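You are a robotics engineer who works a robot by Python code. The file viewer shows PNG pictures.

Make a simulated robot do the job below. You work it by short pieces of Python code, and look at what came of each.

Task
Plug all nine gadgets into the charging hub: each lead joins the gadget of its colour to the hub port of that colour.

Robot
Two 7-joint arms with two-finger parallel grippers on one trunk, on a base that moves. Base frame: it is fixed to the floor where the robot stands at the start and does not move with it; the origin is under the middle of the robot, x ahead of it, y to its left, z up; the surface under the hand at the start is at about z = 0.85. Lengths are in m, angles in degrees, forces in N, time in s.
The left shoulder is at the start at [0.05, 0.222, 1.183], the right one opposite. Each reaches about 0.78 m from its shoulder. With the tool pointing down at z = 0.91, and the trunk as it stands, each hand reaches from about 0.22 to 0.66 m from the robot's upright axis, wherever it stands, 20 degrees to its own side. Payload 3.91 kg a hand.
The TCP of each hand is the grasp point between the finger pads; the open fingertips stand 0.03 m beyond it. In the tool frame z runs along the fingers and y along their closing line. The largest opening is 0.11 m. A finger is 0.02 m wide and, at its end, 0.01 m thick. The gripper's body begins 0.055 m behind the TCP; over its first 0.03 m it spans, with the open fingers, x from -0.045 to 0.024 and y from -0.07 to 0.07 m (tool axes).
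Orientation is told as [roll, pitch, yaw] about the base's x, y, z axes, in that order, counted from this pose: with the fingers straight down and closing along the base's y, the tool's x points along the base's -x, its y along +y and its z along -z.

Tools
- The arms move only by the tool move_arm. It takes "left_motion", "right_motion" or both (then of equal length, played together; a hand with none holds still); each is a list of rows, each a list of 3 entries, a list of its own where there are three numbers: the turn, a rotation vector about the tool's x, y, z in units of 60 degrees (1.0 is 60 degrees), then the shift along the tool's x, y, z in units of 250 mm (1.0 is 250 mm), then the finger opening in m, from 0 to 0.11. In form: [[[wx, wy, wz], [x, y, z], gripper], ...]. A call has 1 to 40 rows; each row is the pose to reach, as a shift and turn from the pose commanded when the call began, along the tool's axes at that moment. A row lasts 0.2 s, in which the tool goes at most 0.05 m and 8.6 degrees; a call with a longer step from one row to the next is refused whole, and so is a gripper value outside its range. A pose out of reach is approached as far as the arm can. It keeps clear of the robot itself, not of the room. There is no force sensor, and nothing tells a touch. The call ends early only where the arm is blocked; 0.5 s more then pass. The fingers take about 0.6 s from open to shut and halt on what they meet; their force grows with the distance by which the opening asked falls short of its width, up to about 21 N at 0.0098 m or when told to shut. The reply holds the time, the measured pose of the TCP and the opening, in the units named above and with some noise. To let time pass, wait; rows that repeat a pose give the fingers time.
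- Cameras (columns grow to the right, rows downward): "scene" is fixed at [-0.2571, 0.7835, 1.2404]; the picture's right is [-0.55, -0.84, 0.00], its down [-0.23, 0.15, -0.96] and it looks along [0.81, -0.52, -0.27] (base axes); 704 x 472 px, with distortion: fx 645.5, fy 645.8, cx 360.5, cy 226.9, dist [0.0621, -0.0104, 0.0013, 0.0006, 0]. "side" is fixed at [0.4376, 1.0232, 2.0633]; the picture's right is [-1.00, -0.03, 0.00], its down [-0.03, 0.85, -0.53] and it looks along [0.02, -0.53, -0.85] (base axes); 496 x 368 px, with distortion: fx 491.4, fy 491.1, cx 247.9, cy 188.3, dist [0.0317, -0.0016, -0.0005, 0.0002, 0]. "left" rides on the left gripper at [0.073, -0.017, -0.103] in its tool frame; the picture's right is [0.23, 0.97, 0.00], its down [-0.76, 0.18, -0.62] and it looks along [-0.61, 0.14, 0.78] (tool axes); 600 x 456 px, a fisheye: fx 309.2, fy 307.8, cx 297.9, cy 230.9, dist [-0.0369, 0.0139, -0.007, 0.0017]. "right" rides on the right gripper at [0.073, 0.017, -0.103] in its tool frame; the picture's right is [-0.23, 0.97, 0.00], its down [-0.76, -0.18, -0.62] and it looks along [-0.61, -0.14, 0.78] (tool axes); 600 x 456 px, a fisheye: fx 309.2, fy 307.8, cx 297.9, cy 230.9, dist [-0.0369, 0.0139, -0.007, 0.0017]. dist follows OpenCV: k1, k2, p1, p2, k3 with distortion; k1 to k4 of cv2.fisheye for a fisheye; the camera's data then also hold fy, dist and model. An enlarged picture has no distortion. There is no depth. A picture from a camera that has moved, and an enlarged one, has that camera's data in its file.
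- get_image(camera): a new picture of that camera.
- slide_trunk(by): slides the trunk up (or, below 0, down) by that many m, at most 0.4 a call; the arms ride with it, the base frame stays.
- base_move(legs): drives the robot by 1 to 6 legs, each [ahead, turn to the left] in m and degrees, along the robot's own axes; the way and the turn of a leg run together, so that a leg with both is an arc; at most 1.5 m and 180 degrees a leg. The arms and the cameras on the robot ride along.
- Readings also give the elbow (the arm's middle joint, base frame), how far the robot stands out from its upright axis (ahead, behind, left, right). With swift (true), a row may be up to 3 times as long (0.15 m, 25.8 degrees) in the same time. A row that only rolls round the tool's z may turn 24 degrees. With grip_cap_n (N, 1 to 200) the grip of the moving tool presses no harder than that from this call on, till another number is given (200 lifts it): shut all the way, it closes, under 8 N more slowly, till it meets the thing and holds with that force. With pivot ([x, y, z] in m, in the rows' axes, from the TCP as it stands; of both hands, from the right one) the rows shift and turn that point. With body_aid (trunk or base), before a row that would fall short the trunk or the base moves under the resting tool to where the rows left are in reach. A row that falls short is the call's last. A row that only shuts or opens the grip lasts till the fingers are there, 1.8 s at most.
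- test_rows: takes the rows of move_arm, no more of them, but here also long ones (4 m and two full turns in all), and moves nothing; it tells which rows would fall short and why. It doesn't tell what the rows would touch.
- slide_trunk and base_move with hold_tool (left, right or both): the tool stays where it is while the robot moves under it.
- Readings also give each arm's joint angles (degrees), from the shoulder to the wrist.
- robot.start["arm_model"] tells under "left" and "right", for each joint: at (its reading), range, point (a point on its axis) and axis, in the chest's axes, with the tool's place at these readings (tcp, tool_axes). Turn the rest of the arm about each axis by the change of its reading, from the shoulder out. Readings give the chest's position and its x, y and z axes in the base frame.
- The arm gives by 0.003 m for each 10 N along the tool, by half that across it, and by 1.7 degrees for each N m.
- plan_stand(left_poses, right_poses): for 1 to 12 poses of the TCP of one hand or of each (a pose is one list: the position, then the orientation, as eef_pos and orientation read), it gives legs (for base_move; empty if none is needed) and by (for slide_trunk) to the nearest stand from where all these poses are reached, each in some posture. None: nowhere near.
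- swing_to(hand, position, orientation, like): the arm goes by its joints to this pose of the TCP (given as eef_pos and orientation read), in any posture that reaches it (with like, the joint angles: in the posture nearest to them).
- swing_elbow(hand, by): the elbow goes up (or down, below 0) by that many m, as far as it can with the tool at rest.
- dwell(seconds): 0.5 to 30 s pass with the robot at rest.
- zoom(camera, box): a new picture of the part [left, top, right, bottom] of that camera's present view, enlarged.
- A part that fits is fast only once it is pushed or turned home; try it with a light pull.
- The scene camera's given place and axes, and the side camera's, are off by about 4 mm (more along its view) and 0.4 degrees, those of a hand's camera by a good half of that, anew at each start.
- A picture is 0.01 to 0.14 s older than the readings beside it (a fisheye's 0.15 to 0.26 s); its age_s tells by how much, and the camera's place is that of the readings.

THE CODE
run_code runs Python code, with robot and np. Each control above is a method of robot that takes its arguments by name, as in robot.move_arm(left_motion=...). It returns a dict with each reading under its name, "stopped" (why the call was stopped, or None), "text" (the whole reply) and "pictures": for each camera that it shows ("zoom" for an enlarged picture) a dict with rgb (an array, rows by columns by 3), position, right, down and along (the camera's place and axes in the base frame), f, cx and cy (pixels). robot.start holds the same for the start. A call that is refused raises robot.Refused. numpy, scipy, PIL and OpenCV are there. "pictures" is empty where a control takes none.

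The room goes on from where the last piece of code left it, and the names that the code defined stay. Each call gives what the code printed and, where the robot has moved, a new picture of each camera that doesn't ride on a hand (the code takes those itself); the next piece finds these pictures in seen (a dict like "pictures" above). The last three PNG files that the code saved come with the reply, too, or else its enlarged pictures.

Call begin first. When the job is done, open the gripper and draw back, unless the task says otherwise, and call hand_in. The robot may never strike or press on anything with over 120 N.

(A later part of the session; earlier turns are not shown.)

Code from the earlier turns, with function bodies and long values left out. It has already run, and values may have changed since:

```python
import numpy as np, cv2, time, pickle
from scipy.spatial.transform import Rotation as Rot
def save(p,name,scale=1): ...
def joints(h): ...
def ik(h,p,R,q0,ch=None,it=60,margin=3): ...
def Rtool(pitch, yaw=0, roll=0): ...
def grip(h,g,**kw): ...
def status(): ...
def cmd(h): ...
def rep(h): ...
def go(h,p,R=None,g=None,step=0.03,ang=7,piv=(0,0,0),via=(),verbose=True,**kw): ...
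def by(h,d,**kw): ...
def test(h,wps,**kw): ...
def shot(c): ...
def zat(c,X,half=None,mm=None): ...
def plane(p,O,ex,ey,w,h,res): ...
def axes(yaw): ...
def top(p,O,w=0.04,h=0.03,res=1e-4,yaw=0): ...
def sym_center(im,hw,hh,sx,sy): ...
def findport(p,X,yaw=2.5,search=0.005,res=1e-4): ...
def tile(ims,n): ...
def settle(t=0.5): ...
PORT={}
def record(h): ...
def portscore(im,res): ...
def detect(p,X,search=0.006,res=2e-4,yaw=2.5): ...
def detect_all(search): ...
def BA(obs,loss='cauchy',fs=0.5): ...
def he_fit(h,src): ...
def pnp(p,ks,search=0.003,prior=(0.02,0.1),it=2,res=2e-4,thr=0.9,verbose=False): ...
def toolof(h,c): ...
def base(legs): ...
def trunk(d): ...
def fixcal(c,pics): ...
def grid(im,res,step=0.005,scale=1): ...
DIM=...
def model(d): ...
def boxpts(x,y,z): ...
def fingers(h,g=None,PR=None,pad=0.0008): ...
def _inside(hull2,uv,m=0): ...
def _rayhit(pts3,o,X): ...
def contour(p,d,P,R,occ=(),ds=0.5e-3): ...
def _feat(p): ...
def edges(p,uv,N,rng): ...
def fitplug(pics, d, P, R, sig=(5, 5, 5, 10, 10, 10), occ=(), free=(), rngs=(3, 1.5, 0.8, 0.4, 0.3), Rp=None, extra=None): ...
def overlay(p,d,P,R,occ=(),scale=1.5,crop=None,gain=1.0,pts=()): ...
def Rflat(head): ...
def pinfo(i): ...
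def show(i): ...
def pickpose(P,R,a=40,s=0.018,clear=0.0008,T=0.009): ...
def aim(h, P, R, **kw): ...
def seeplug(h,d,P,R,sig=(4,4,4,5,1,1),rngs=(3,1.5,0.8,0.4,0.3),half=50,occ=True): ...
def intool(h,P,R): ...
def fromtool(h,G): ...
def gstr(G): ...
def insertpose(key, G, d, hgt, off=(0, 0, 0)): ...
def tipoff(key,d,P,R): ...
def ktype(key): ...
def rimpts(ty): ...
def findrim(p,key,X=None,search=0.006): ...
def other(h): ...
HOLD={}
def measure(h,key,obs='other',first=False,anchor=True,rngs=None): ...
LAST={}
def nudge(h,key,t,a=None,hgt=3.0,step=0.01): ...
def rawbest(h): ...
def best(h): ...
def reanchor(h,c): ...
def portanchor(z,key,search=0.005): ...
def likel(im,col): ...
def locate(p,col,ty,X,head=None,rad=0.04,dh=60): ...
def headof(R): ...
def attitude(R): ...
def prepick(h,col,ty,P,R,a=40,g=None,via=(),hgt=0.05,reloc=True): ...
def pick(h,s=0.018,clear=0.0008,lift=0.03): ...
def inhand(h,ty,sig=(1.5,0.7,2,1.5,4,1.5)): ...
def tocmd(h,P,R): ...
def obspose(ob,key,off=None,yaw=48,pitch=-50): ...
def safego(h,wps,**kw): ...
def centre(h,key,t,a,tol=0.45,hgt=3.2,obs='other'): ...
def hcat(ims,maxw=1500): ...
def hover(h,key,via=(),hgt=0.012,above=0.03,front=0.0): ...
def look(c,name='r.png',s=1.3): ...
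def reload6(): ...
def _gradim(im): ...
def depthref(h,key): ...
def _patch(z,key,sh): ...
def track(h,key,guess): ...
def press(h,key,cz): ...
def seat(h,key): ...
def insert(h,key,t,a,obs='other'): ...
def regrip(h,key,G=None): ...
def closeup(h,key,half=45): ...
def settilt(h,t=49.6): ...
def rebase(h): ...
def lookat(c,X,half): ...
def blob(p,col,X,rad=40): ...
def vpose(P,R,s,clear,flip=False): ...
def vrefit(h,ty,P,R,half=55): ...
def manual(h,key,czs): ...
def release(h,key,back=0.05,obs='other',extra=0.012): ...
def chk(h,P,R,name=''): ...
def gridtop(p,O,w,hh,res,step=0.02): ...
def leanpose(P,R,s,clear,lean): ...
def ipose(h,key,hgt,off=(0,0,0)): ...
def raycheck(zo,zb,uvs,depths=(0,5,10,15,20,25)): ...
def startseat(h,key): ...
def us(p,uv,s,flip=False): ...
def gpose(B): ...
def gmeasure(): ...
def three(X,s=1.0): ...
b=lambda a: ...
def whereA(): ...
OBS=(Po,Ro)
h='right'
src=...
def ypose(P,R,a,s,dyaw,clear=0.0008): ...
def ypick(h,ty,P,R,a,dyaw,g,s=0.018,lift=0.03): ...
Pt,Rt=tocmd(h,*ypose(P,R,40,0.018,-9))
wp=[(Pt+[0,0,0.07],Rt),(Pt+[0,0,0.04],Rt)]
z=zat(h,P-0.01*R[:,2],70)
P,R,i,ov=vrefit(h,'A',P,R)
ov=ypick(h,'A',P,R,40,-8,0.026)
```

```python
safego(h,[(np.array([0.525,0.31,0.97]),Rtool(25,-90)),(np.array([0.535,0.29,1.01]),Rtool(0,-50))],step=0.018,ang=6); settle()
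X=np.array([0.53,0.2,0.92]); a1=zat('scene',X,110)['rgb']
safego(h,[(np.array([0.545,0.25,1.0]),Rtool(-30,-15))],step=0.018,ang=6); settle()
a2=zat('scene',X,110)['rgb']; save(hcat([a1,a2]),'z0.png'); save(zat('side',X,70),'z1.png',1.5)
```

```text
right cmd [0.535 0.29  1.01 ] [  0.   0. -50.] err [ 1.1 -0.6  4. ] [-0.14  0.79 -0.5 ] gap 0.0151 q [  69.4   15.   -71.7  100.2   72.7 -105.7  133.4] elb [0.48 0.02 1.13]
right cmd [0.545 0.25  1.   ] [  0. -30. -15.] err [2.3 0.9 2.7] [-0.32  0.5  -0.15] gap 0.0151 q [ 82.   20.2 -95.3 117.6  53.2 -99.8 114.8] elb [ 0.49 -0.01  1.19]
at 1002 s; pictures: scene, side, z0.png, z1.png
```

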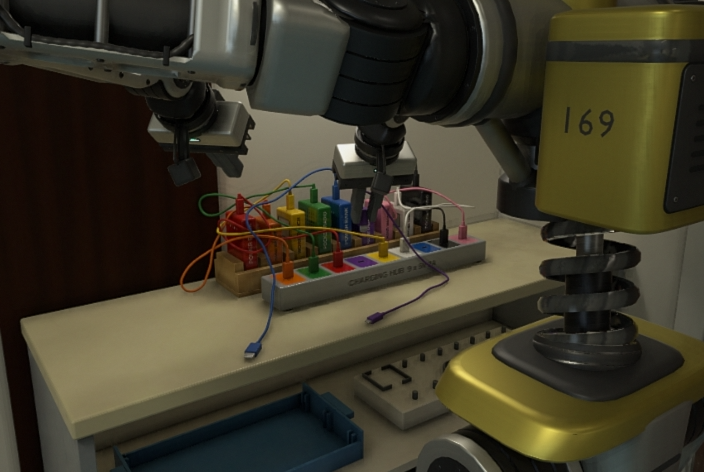

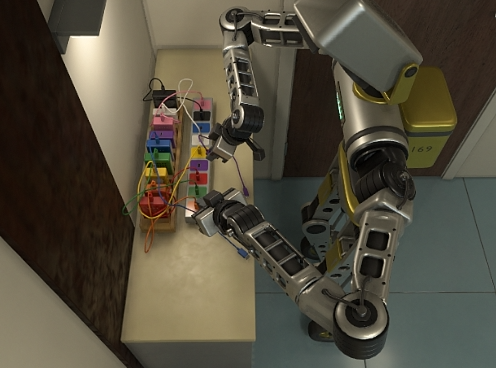

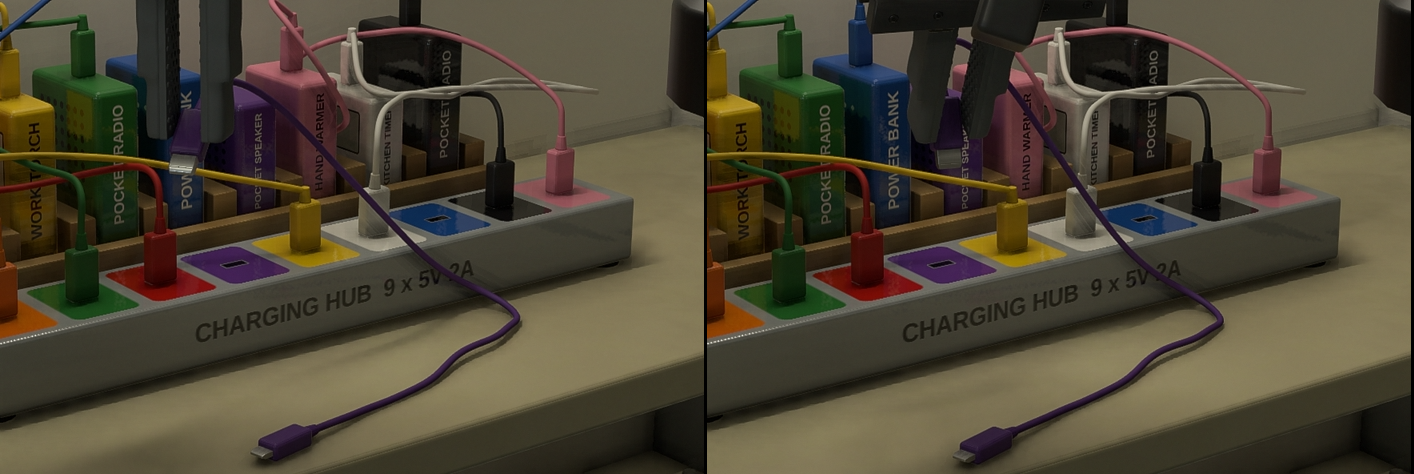

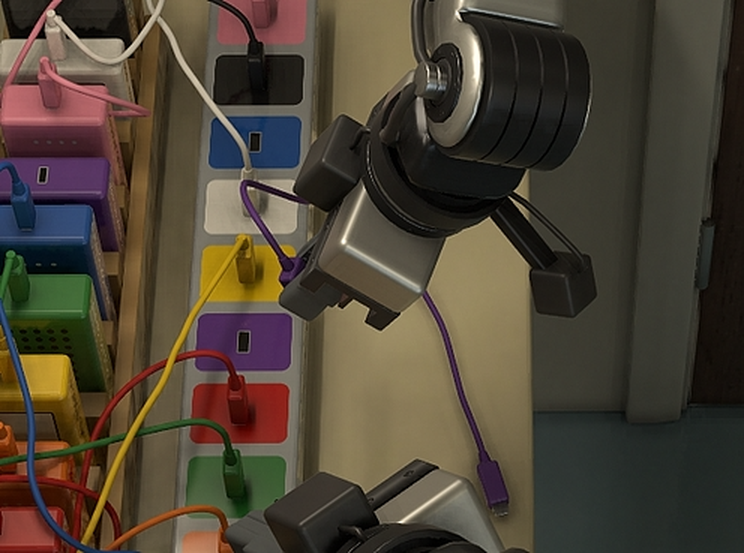

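```python
import inspect
print(status() if 'status' in globals() else None)
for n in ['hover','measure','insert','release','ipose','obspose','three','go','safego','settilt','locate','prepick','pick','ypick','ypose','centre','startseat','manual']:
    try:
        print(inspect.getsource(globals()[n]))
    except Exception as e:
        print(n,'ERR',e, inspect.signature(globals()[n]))
```

```text
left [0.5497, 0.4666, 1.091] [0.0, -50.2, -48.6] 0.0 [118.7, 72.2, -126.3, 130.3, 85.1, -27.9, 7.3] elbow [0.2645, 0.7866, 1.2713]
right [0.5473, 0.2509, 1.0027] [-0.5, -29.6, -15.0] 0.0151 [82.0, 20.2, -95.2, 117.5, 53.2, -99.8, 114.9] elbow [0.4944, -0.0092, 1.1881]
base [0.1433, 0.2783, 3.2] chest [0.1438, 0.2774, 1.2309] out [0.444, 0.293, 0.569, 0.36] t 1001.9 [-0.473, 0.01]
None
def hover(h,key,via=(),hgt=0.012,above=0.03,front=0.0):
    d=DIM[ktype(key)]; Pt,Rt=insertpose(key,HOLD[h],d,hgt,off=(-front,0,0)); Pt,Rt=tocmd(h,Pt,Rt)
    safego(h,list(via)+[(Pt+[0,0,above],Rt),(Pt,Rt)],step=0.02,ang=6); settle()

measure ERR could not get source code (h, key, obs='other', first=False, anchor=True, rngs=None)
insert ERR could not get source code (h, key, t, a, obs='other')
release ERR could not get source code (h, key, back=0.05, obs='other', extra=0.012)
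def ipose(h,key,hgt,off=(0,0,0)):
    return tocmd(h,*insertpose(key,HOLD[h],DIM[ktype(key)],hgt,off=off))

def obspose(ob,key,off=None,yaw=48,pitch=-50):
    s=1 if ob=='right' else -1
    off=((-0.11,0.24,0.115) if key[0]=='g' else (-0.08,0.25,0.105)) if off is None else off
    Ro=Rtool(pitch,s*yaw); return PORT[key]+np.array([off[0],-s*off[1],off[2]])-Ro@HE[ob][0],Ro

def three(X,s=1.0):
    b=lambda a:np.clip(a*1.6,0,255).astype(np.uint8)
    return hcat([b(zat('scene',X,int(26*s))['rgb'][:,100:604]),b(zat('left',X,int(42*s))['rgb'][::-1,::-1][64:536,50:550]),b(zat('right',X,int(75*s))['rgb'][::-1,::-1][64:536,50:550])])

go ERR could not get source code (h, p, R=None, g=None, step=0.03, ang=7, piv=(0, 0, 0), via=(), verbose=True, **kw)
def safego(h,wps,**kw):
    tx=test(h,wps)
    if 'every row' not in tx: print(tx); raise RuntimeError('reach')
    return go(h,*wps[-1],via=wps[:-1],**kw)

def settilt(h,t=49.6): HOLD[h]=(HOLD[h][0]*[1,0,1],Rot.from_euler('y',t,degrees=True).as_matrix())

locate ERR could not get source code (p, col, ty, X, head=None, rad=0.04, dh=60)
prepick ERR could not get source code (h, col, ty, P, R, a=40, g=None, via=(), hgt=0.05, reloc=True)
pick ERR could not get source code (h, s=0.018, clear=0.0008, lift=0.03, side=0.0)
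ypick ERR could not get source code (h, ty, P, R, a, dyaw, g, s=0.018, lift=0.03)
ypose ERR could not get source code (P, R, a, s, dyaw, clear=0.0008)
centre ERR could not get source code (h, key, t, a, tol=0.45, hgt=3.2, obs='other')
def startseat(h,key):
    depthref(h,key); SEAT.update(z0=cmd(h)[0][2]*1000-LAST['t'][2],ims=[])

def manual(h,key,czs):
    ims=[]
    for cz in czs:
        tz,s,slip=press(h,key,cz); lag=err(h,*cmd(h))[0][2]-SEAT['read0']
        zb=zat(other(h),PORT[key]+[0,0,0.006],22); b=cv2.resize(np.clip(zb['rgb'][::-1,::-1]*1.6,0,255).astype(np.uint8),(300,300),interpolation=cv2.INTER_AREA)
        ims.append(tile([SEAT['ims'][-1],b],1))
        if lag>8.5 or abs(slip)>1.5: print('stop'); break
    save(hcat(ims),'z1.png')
at 1002 s; pictures: none, as the robot has not moved
```

```python
print(HOLD['right'], PORT['h_purple'], PORT['g_purple'], PORT['h_blue'])
safego('left',[OBS]); settle()
pl=shot('left'); pr=shot('right')
save(hcat([np.clip(pl['rgb'][::-1,::-1]*1.4,0,255).astype(np.uint8),np.clip(pr['rgb'][::-1,::-1]*1.4,0,255).astype(np.uint8)]),'a.png')
save(three(PORT['h_purple'],2.0),'b.png')
```

```text
(array([ 0.0063, -0.    ,  0.0404]), array([[ 0.6192,  0.    ,  0.7852],
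       [ 0.    ,  1.    ,  0.    ],
       [-0.7852,  0.    ,  0.6192]])) [0.6   0.223 0.89 ] [0.7085 0.1619 0.9531] [0.6064 0.0851 0.89  ]
left cmd [0.5696 0.386  1.0306] [  0. -50. -48.] err [-0.14 -0.86 -1.57] [-0.15 -0.13 -0.6 ] gap 0.0 q [  94.9   54.2 -113.2  125.8   46.6  -28.8   44.3] elb [0.36 0.74 1.24]
at 1004 s; pictures: scene, side, a.png, b.png
```

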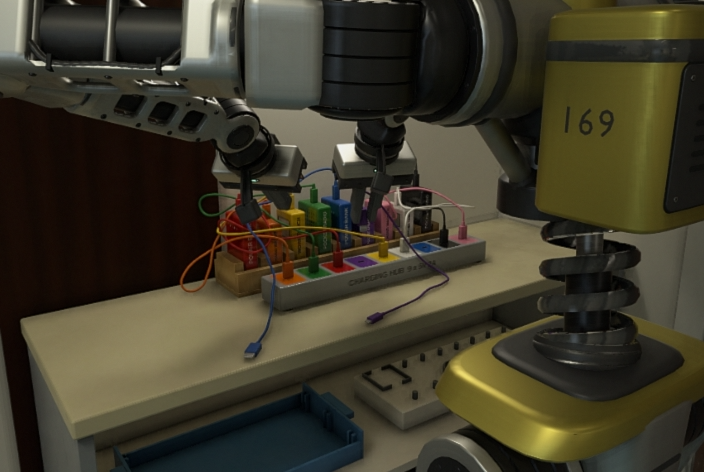

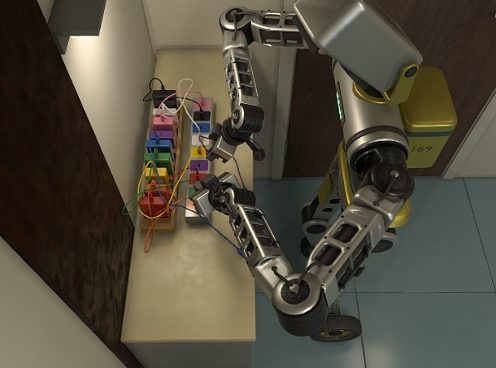

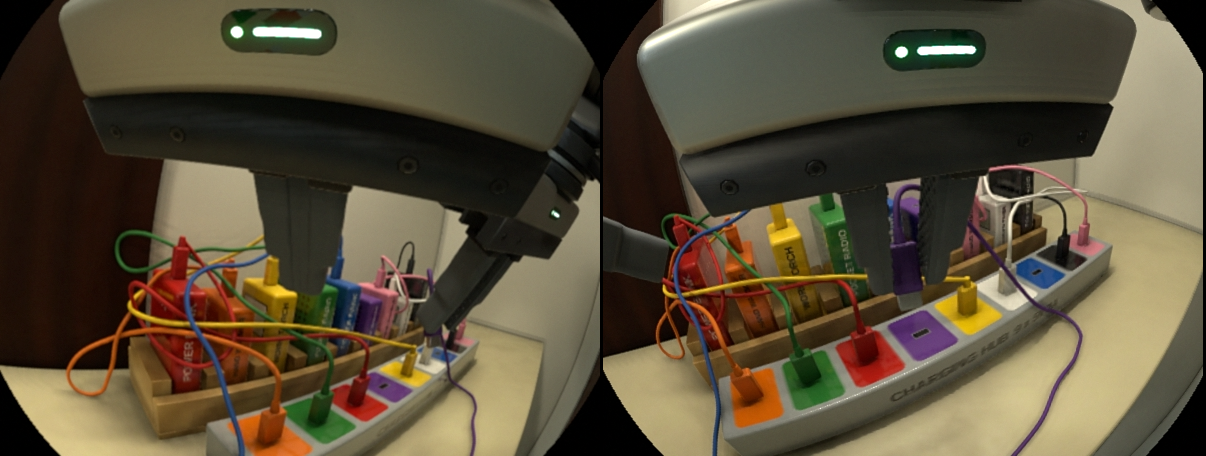

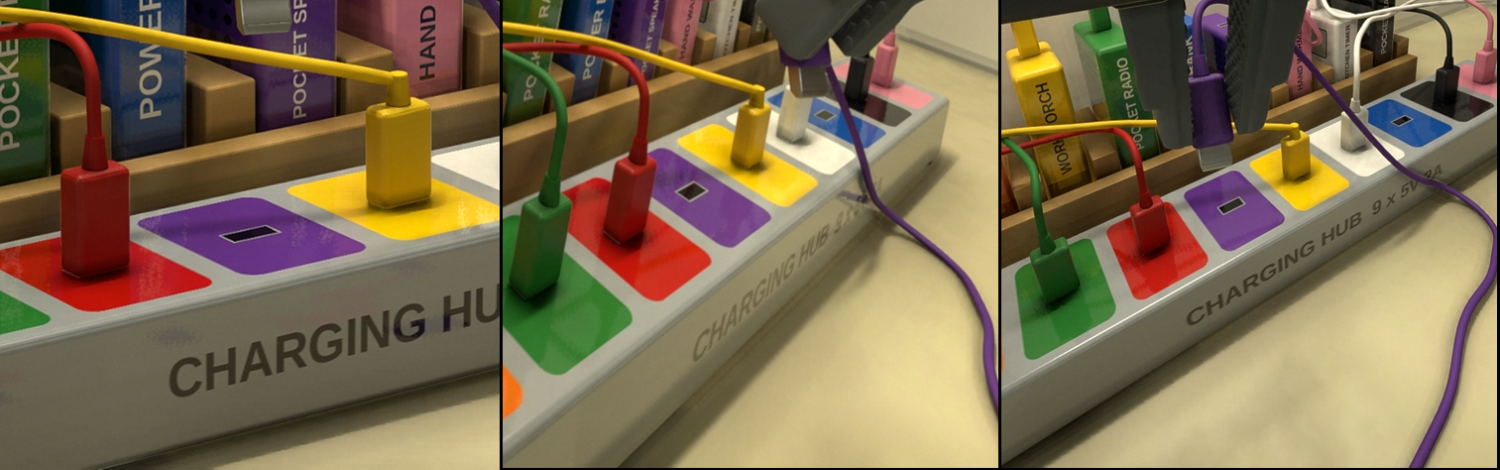

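```python
h='right'
settilt('right',50.6)
hover('right','h_purple',hgt=0.014,front=0.03,above=0.02)
save(three(PORT['h_purple']+[-0.015,0,0.025],2.0),'b.png')
```

```text
right cmd [0.5445 0.2211 0.9401] [  0.3 -50.6   2.5] err [-1.52 -0.3   1.98] [-0.29  0.82 -0.24] gap 0.0151 q [  78.3   26.8 -117.7  126.9   14.1  -91.2  115.8] elb [ 0.48 -0.04  1.17]
at 1006 s; pictures: scene, side, b.png
```

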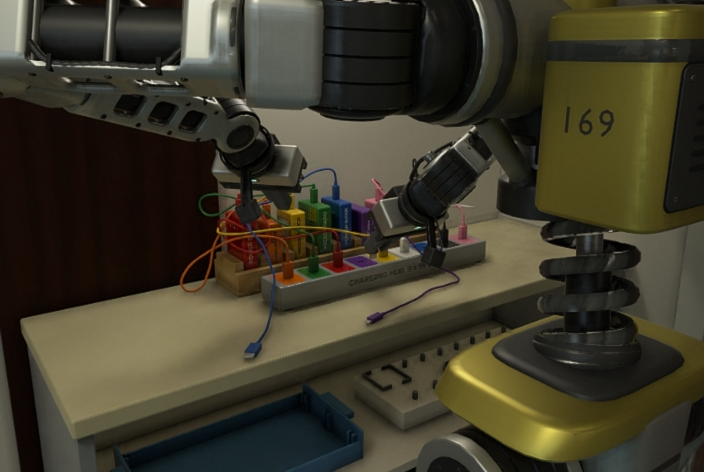

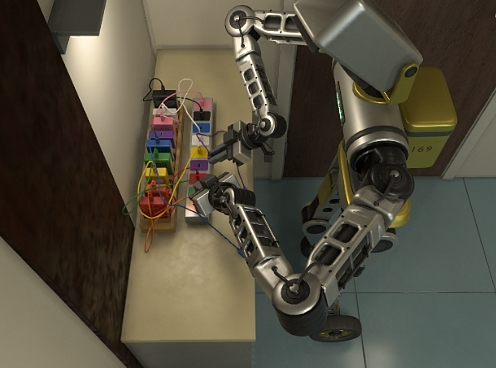

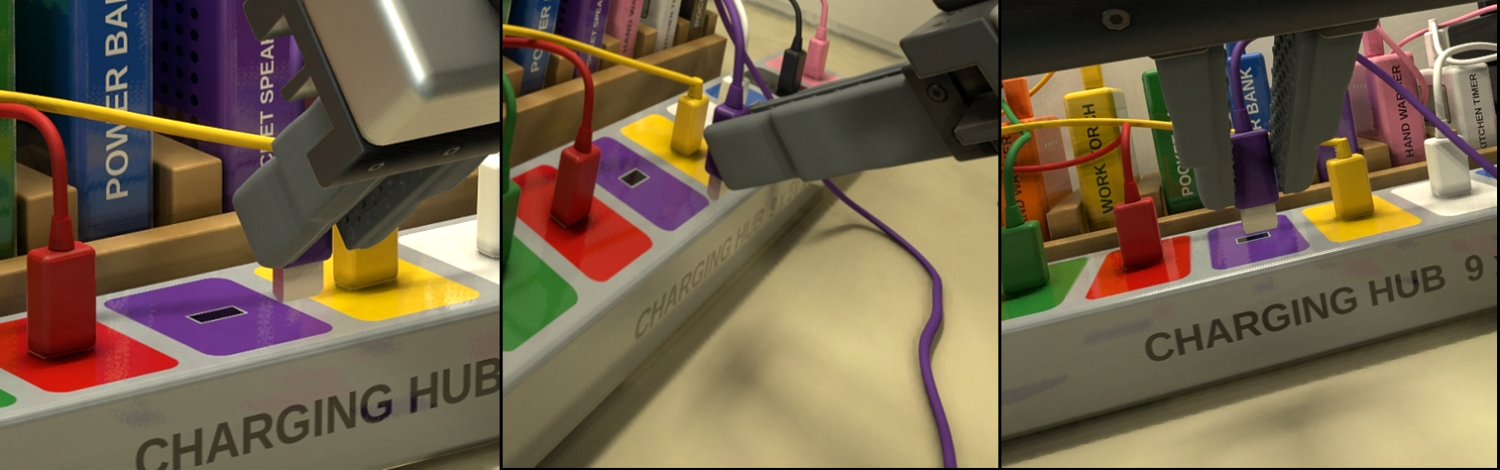

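```python
hover('right','h_purple',hgt=0.012,above=0.002)
t,a=measure('right','h_purple',first=True)
print(t,a)
save(hcat(LAST['ims']+LAST['vs']),'a.png')
save(three(PORT['h_purple']+[0,0,0.025],1.6),'b.png')
```

```text
right cmd [0.5745 0.2211 0.9381] [  0.2 -50.9   2.3] err [ 0.48 -0.4   1.28] [-0.08  0.42 -0.03] gap 0.015 q [  79.5   27.4 -117.1  121.8   14.7  -85.8  114. ] elb [ 0.48 -0.05  1.17]
tip [-2.48 -1.34 10.46] ang [ 0.5  1.1 -0.1] rim 0.83 0.75 inl 0.67 n 200 in hand [ 6.4  -0.15 40.43] tilt 52.1 side 0.5 twist 0.1
[-2.4761 -1.3396 10.4616] [ 0.511   1.103  -0.0997]
at 1007 s; pictures: scene, side, a.png, b.png
```

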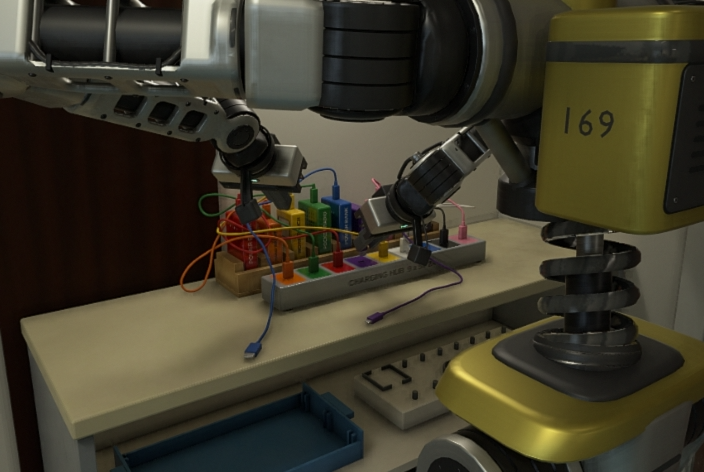

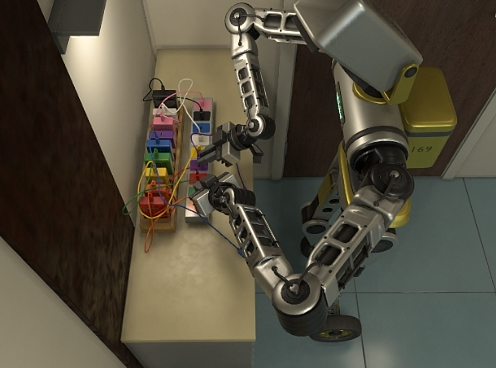

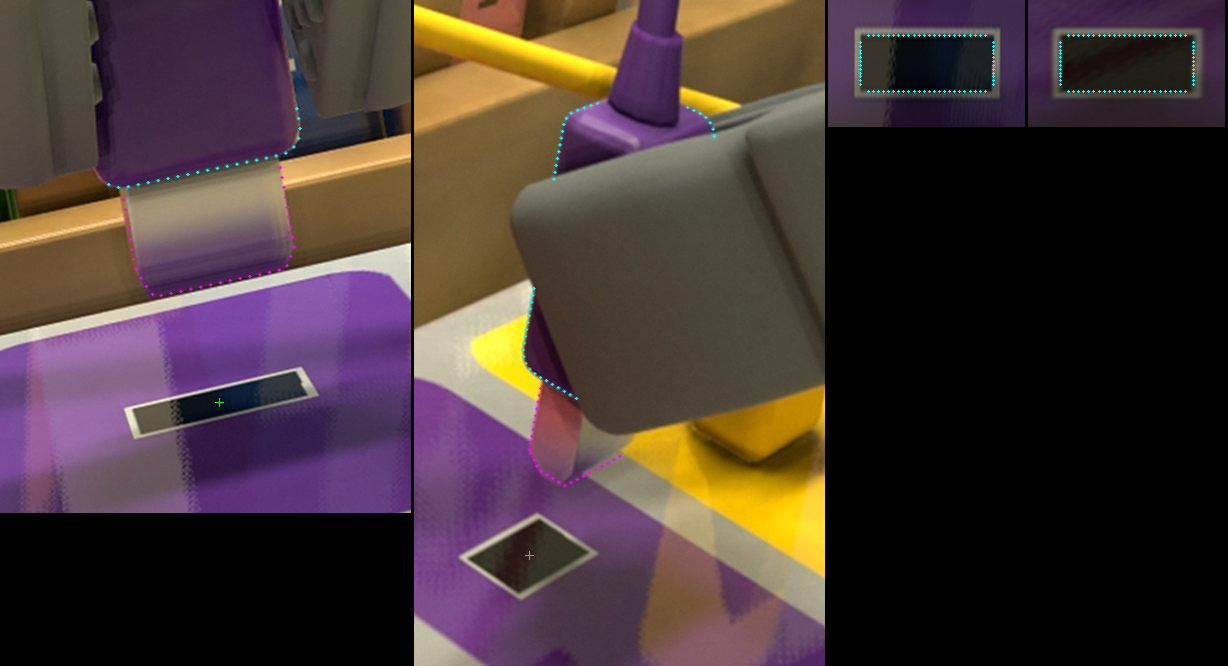

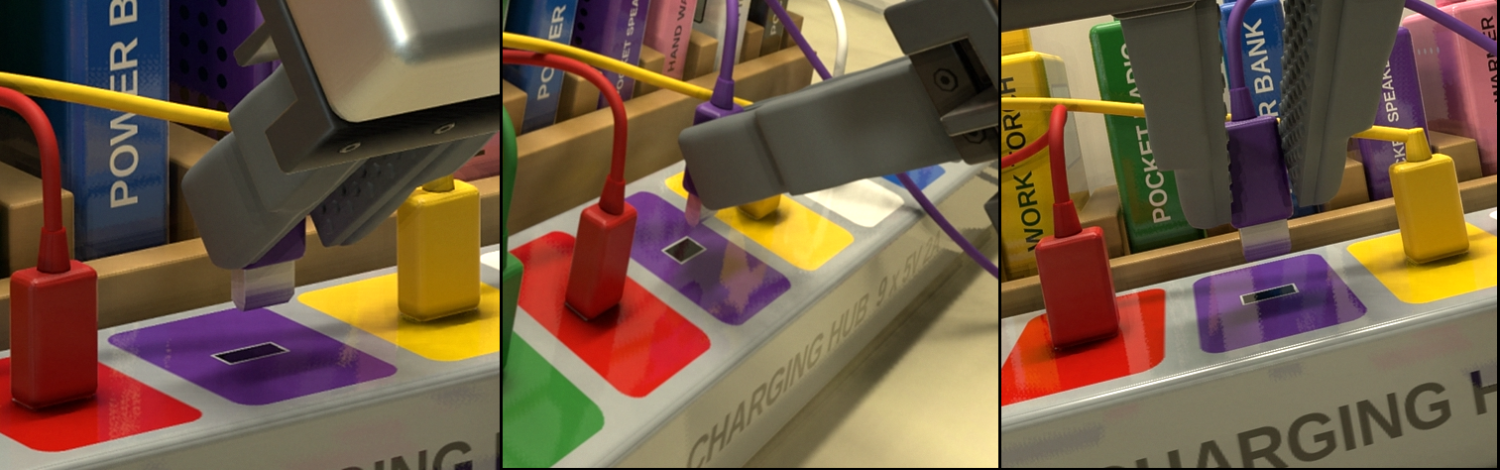

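```python
r=insert('right','h_purple',t,a)
print(r)
```

```text
tip [-0.74  1.16  3.04] ang [-0.   0.3  0.1] rim 0.65 0.47 inl 0.82 n 194 in hand [ 6.37 -0.12 40.4 ] tilt 52.1 side 0.5 twist -0.0
tip [ 0.28 -0.7   3.82] ang [-0.1  0.3  0. ] rim 0.63 0.56 inl 0.81 n 196 in hand [ 6.37 -0.14 40.44] tilt 52.1 side 0.4 twist -0.0
tip [0.74 0.38 2.78] ang [-0.   0.4  0. ] rim 0.55 0.45 inl 0.81 n 195 in hand [ 6.36 -0.15 40.43] tilt 52.1 side 0.5 twist 0.0
tip [ 0.19 -0.77  3.8 ] ang [-0.1  0.3  0.1] rim 0.64 0.57 inl 0.81 n 198 in hand [ 6.37 -0.15 40.43] tilt 52.1 side 0.4 twist -0.0
tip [-0.02  0.86  2.72] ang [-0.1  0.3  0. ] rim 0.61 0.47 inl 0.84 n 193 in hand [ 6.37 -0.15 40.43] tilt 52.1 side 0.4 twist -0.0
tip [0.8  0.14 3.73] ang [-0.1  0.3  0.2] rim 0.59 0.57 inl 0.83 n 195 in hand [ 6.38 -0.16 40.4 ] tilt 52.2 side 0.3 twist 0.0
tip [ 0.27 -0.57  3.76] ang [-0.1  0.3  0.2] rim 0.64 0.55 inl 0.82 n 195 in hand [ 6.36 -0.16 40.43] tilt 52.1 side 0.3 twist -0.1
   cz -3.5 tip -2.00 shoulder 7.00 lag 1.5 (read 2.5) dy 0.4 ncc 0.78 slip -0.34
   cz -7.5 tip -4.25 shoulder 4.75 lag 3.3 (read 4.0) dy 0.2 ncc 0.71 slip -0.33
   cz -11.5 tip -8.40 shoulder 0.60 lag 3.1 (read 3.6) dy 0.4 ncc 0.57 slip -0.20
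   cz -13.5 tip -9.60 shoulder -0.60 lag 3.9 (read 4.5) dy 0.6 ncc 0.56 slip -0.32
   cz -15.3 tip -9.70 shoulder -0.70 lag 5.6 (read 6.1) dy 0.6 ncc 0.55 slip -0.35
True
at 1020 s; pictures: scene, side, z0.png, z1.png
```

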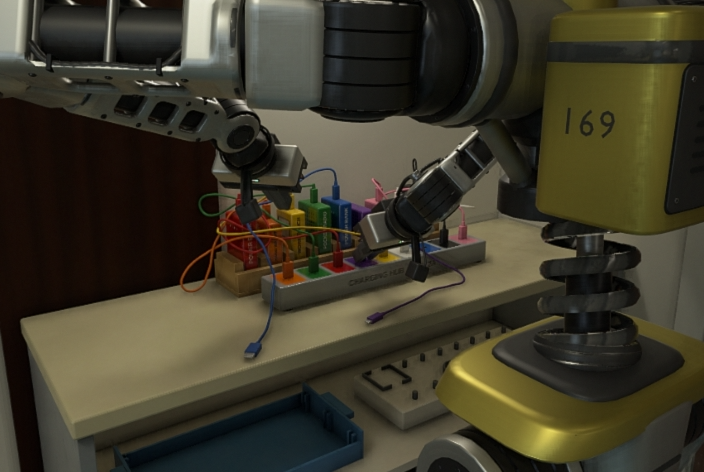

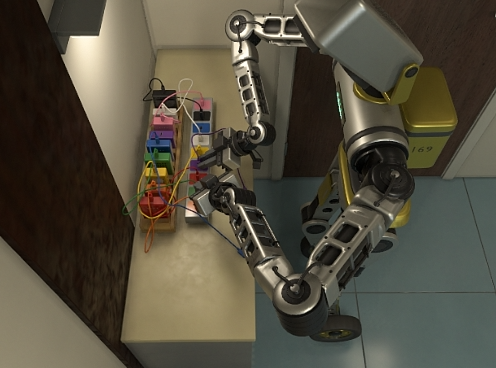

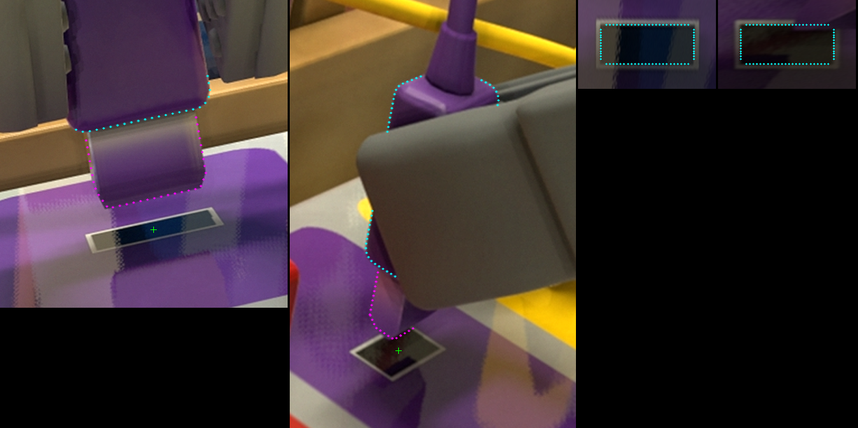

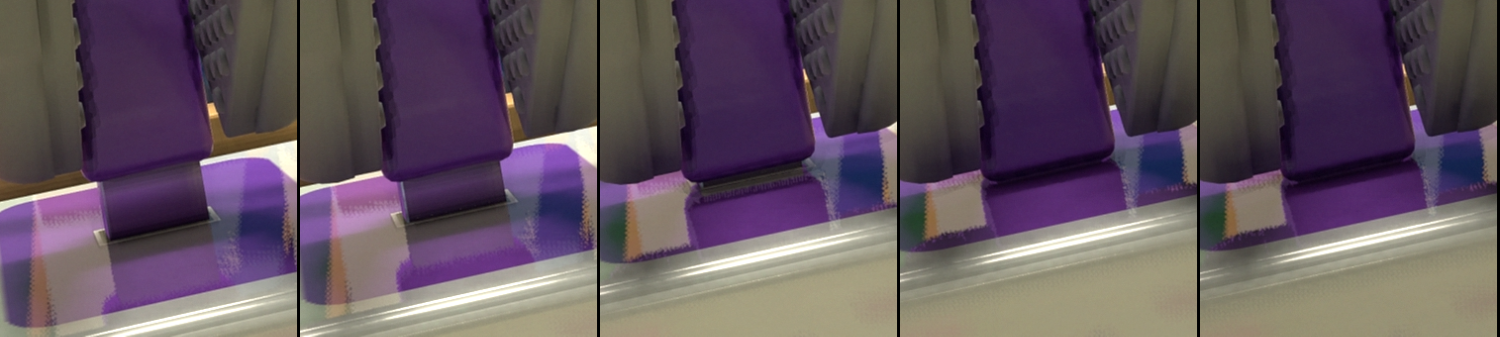

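```python
release('right','h_purple',back=0.022,extra=0.010)
save(three(PORT['h_purple']+[-0.005,-0.015,0.04],2.2),'b.png')
```

```text
at 1024 s; pictures: scene, side, b.png
```

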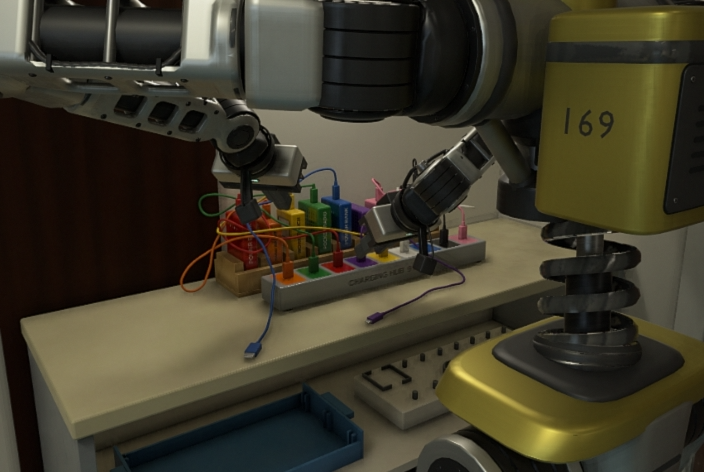

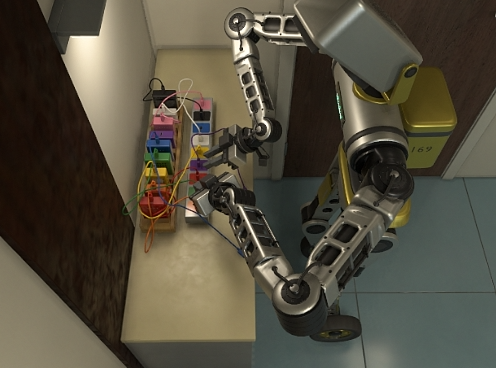

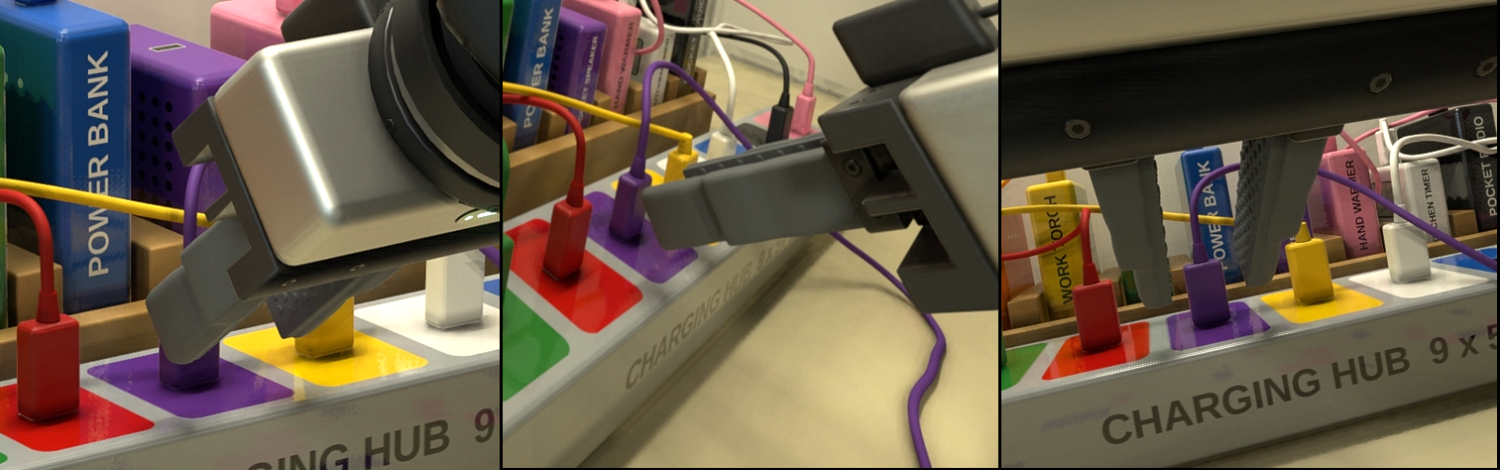

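```python
P,R=cmd('right')
go('right',P-R[:,2]*0.04,R,step=0.01)
save(three(PORT['h_purple']+[-0.005,-0.015,0.03],2.2),'b.png')
safego('right',[(np.array([0.50,0.22,1.02]),Rtool(-10,-20))],step=0.02,ang=6); settle()
pr=shot('right'); pl=shot('left')
save(hcat([np.clip(pl['rgb'][::-1,::-1]*1.4,0,255).astype(np.uint8),np.clip(pr['rgb'][::-1,::-1]*1.4,0,255).astype(np.uint8)]),'a.png')
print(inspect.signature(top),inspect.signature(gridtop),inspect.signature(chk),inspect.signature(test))
```

```text
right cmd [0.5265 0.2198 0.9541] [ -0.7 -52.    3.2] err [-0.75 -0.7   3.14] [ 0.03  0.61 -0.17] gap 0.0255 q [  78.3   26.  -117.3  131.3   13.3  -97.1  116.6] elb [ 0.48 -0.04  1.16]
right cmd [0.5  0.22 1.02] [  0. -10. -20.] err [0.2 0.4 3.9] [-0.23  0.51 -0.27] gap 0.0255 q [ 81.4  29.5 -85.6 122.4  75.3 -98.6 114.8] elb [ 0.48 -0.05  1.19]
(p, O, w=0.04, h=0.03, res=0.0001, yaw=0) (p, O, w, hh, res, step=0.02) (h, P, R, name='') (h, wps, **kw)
at 1028 s; pictures: scene, side, b.png, a.png
```

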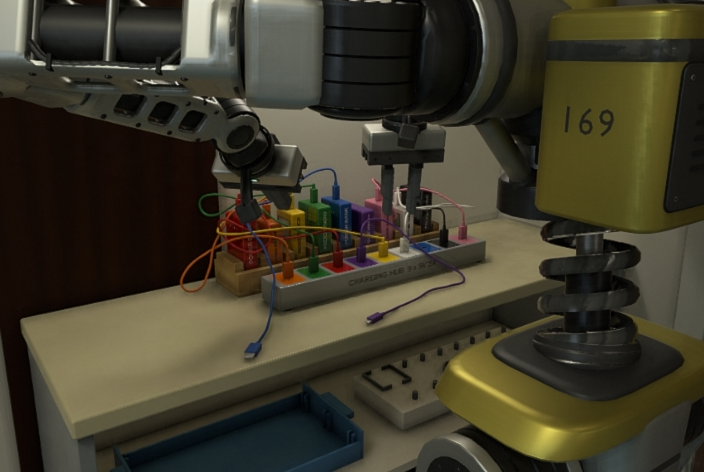

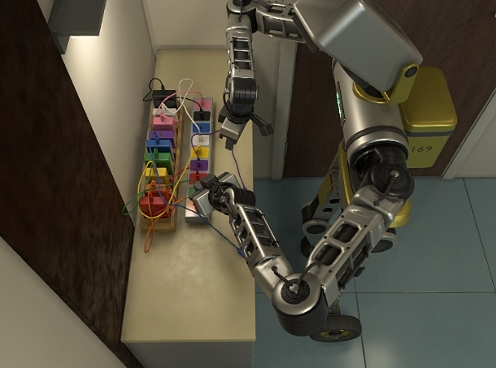

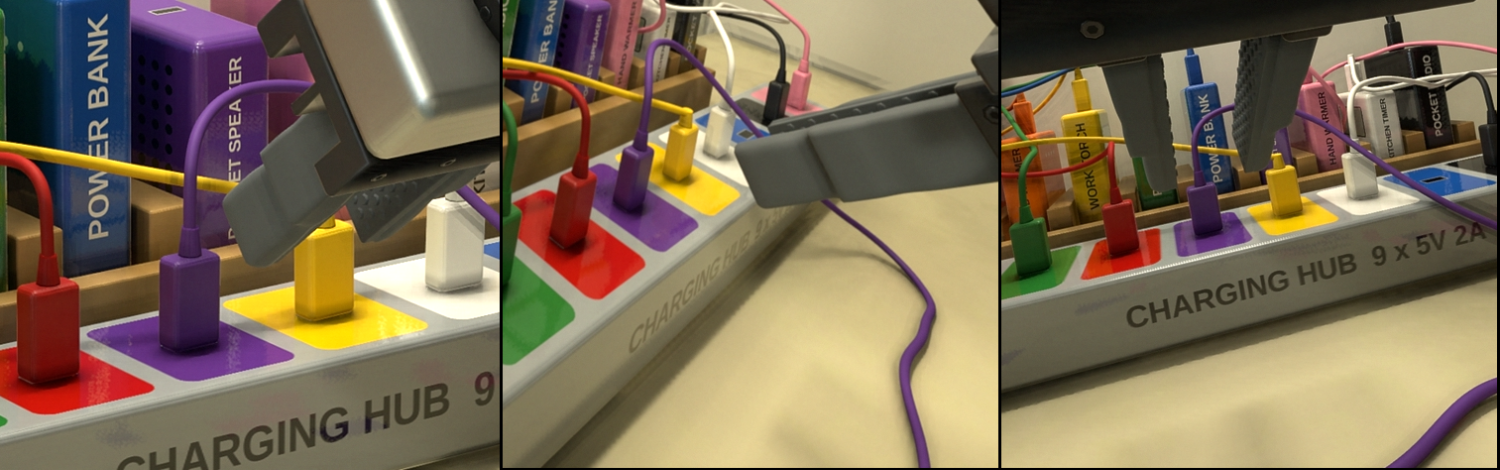

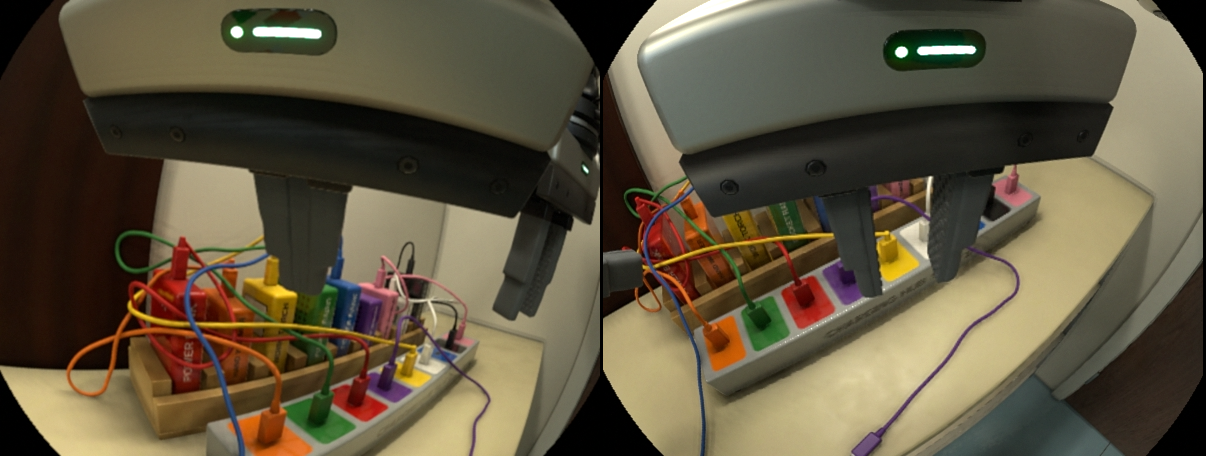

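```python
import glob,os,re
fs=sorted(glob.glob('lib*.py')); print(fs)
src={}
for f in sorted(fs,key=os.path.getmtime):
    s=open(f).read()
    import ast
    try:
        tr=ast.parse(s)
    except Exception as e: print(f,e); continue
    for n in tr.body:
        if isinstance(n,ast.FunctionDef): src[n.name]=ast.get_source_segment(s,n)
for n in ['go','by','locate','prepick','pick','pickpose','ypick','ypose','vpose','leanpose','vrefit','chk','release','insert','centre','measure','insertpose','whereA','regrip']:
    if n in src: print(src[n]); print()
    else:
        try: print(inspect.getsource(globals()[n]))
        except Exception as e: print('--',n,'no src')
```

```text
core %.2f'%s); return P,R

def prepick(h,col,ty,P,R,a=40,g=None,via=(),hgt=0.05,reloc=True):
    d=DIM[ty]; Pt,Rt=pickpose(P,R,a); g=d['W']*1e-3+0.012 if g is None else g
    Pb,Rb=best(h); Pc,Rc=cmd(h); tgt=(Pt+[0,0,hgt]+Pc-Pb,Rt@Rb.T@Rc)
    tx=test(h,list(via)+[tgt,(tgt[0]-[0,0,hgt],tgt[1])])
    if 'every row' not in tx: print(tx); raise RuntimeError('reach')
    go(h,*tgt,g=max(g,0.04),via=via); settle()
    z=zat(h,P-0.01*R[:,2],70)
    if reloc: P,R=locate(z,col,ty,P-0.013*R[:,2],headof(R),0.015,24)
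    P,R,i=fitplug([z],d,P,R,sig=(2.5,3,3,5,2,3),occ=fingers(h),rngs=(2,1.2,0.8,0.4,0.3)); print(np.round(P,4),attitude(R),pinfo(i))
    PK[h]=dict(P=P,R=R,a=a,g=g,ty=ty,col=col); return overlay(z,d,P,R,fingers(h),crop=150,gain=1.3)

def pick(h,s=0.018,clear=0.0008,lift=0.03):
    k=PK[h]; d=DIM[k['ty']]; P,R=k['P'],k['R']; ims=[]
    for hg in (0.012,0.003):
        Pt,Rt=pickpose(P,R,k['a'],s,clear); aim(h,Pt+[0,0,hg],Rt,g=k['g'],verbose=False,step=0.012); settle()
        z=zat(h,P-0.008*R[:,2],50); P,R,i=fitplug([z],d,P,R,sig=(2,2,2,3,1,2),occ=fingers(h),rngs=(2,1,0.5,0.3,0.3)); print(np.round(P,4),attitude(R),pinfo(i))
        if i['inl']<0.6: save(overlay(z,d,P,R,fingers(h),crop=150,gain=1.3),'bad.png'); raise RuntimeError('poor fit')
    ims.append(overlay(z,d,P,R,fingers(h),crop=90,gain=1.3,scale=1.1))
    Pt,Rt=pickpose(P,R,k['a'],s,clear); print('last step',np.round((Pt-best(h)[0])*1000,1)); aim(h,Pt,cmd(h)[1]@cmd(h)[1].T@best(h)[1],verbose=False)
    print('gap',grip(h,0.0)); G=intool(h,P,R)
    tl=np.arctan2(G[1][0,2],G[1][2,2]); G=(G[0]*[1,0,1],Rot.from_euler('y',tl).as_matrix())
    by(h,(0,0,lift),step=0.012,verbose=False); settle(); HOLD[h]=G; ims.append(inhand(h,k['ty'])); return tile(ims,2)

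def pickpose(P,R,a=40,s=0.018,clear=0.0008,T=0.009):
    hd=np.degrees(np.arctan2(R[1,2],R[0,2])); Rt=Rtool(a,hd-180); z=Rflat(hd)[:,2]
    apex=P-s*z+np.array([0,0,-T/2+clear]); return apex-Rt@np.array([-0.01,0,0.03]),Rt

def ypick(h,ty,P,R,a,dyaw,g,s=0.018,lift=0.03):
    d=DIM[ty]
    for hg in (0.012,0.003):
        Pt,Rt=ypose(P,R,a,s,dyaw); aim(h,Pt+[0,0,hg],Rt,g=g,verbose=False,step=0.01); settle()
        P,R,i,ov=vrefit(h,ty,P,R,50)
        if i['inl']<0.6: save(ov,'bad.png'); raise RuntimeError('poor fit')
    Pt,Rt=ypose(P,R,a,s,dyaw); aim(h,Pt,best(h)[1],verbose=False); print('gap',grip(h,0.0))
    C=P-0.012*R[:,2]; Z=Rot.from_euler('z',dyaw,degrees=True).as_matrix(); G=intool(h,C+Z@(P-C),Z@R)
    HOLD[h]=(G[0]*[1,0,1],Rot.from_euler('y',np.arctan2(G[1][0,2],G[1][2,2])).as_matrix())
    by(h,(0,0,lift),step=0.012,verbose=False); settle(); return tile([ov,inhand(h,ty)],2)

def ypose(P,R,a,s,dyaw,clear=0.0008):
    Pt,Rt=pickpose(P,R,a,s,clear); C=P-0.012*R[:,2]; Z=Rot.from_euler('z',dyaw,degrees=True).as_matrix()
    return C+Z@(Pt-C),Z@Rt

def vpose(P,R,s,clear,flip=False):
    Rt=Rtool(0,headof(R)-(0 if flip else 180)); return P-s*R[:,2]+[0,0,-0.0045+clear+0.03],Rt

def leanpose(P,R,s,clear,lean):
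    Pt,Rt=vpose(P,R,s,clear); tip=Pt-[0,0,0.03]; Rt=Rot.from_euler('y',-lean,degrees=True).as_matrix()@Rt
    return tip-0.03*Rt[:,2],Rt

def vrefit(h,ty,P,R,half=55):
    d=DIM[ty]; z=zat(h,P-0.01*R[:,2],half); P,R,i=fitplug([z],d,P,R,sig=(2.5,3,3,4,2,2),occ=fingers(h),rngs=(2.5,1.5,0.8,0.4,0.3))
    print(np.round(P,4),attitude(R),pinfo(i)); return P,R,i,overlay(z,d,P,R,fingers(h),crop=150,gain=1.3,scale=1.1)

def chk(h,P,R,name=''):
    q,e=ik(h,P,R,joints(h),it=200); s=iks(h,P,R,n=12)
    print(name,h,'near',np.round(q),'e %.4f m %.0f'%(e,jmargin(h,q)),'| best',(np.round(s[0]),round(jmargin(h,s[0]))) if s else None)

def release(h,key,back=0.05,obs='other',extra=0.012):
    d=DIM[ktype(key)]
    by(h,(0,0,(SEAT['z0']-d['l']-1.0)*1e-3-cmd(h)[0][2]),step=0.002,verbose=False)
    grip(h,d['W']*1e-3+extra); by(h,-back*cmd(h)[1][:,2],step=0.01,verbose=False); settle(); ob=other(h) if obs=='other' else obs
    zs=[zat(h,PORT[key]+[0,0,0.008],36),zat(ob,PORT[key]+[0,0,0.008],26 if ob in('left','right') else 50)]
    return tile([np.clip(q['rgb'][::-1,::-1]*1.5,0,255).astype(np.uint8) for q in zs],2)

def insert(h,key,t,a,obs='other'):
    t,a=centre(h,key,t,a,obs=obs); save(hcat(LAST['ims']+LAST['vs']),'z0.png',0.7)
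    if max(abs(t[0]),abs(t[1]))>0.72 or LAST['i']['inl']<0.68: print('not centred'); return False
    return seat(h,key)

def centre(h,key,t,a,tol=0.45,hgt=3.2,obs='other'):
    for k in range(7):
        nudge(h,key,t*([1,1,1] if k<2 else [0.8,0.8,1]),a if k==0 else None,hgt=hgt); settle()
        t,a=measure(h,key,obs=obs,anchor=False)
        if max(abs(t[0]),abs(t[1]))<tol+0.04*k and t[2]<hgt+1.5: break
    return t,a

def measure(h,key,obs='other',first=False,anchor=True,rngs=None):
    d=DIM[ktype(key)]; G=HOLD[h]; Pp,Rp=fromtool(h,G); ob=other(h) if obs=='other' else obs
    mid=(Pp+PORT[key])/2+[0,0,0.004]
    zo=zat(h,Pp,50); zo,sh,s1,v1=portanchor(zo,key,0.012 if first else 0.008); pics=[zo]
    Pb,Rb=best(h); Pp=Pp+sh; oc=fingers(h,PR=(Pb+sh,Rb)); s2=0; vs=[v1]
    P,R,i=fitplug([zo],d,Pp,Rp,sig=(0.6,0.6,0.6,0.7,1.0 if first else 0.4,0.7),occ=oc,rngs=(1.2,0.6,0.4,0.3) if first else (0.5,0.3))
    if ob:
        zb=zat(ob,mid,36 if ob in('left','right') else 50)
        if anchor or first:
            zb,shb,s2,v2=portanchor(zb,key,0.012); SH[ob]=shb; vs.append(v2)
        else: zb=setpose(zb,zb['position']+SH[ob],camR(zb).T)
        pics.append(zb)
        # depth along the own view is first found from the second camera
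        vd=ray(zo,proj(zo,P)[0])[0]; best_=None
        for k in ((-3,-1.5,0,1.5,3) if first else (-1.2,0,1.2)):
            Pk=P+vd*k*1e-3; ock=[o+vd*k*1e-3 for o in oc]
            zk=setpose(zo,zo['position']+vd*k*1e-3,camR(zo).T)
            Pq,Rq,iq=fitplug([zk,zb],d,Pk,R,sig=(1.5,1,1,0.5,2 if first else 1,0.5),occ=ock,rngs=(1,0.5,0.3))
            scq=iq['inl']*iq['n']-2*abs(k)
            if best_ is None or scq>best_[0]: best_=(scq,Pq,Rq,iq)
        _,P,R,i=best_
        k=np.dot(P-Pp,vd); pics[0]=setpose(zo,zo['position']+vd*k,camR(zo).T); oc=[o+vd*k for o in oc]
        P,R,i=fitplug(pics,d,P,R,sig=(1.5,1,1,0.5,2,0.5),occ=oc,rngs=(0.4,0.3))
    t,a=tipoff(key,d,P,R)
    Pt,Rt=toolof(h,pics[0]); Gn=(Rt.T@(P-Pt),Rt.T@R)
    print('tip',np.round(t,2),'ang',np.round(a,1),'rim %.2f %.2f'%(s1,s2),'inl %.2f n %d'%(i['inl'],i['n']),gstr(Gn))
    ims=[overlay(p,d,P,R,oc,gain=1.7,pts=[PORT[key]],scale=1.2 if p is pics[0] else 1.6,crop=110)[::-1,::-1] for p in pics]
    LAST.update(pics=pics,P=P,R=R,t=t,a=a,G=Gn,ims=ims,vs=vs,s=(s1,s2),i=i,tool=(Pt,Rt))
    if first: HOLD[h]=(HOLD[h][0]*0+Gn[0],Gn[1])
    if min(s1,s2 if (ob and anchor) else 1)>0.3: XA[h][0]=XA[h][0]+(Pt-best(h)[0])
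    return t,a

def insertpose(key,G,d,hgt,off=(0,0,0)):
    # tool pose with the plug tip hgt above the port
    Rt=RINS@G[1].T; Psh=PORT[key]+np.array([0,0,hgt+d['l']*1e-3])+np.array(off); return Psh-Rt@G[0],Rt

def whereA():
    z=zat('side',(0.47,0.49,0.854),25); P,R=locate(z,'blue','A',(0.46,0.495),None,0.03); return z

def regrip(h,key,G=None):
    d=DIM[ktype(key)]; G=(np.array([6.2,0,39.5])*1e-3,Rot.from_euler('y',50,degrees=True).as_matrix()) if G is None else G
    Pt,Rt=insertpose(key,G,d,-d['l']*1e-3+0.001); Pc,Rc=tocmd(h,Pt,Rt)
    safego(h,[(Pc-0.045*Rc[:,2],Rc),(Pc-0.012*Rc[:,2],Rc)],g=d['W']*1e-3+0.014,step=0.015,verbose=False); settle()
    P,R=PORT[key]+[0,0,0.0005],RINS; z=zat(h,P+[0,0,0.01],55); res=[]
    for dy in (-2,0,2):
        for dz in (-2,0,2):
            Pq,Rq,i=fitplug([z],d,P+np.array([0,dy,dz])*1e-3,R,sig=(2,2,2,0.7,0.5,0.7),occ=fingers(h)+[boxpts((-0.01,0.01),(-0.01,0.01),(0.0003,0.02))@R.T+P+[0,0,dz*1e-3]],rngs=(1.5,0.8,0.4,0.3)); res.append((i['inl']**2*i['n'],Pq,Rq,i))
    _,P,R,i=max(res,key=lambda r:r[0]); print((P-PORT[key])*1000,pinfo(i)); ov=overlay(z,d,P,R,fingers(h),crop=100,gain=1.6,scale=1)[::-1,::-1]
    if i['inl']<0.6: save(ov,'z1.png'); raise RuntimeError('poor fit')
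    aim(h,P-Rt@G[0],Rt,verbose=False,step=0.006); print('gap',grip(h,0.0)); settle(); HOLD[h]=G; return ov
at 1028 s; pictures: none, as the robot has not moved
```

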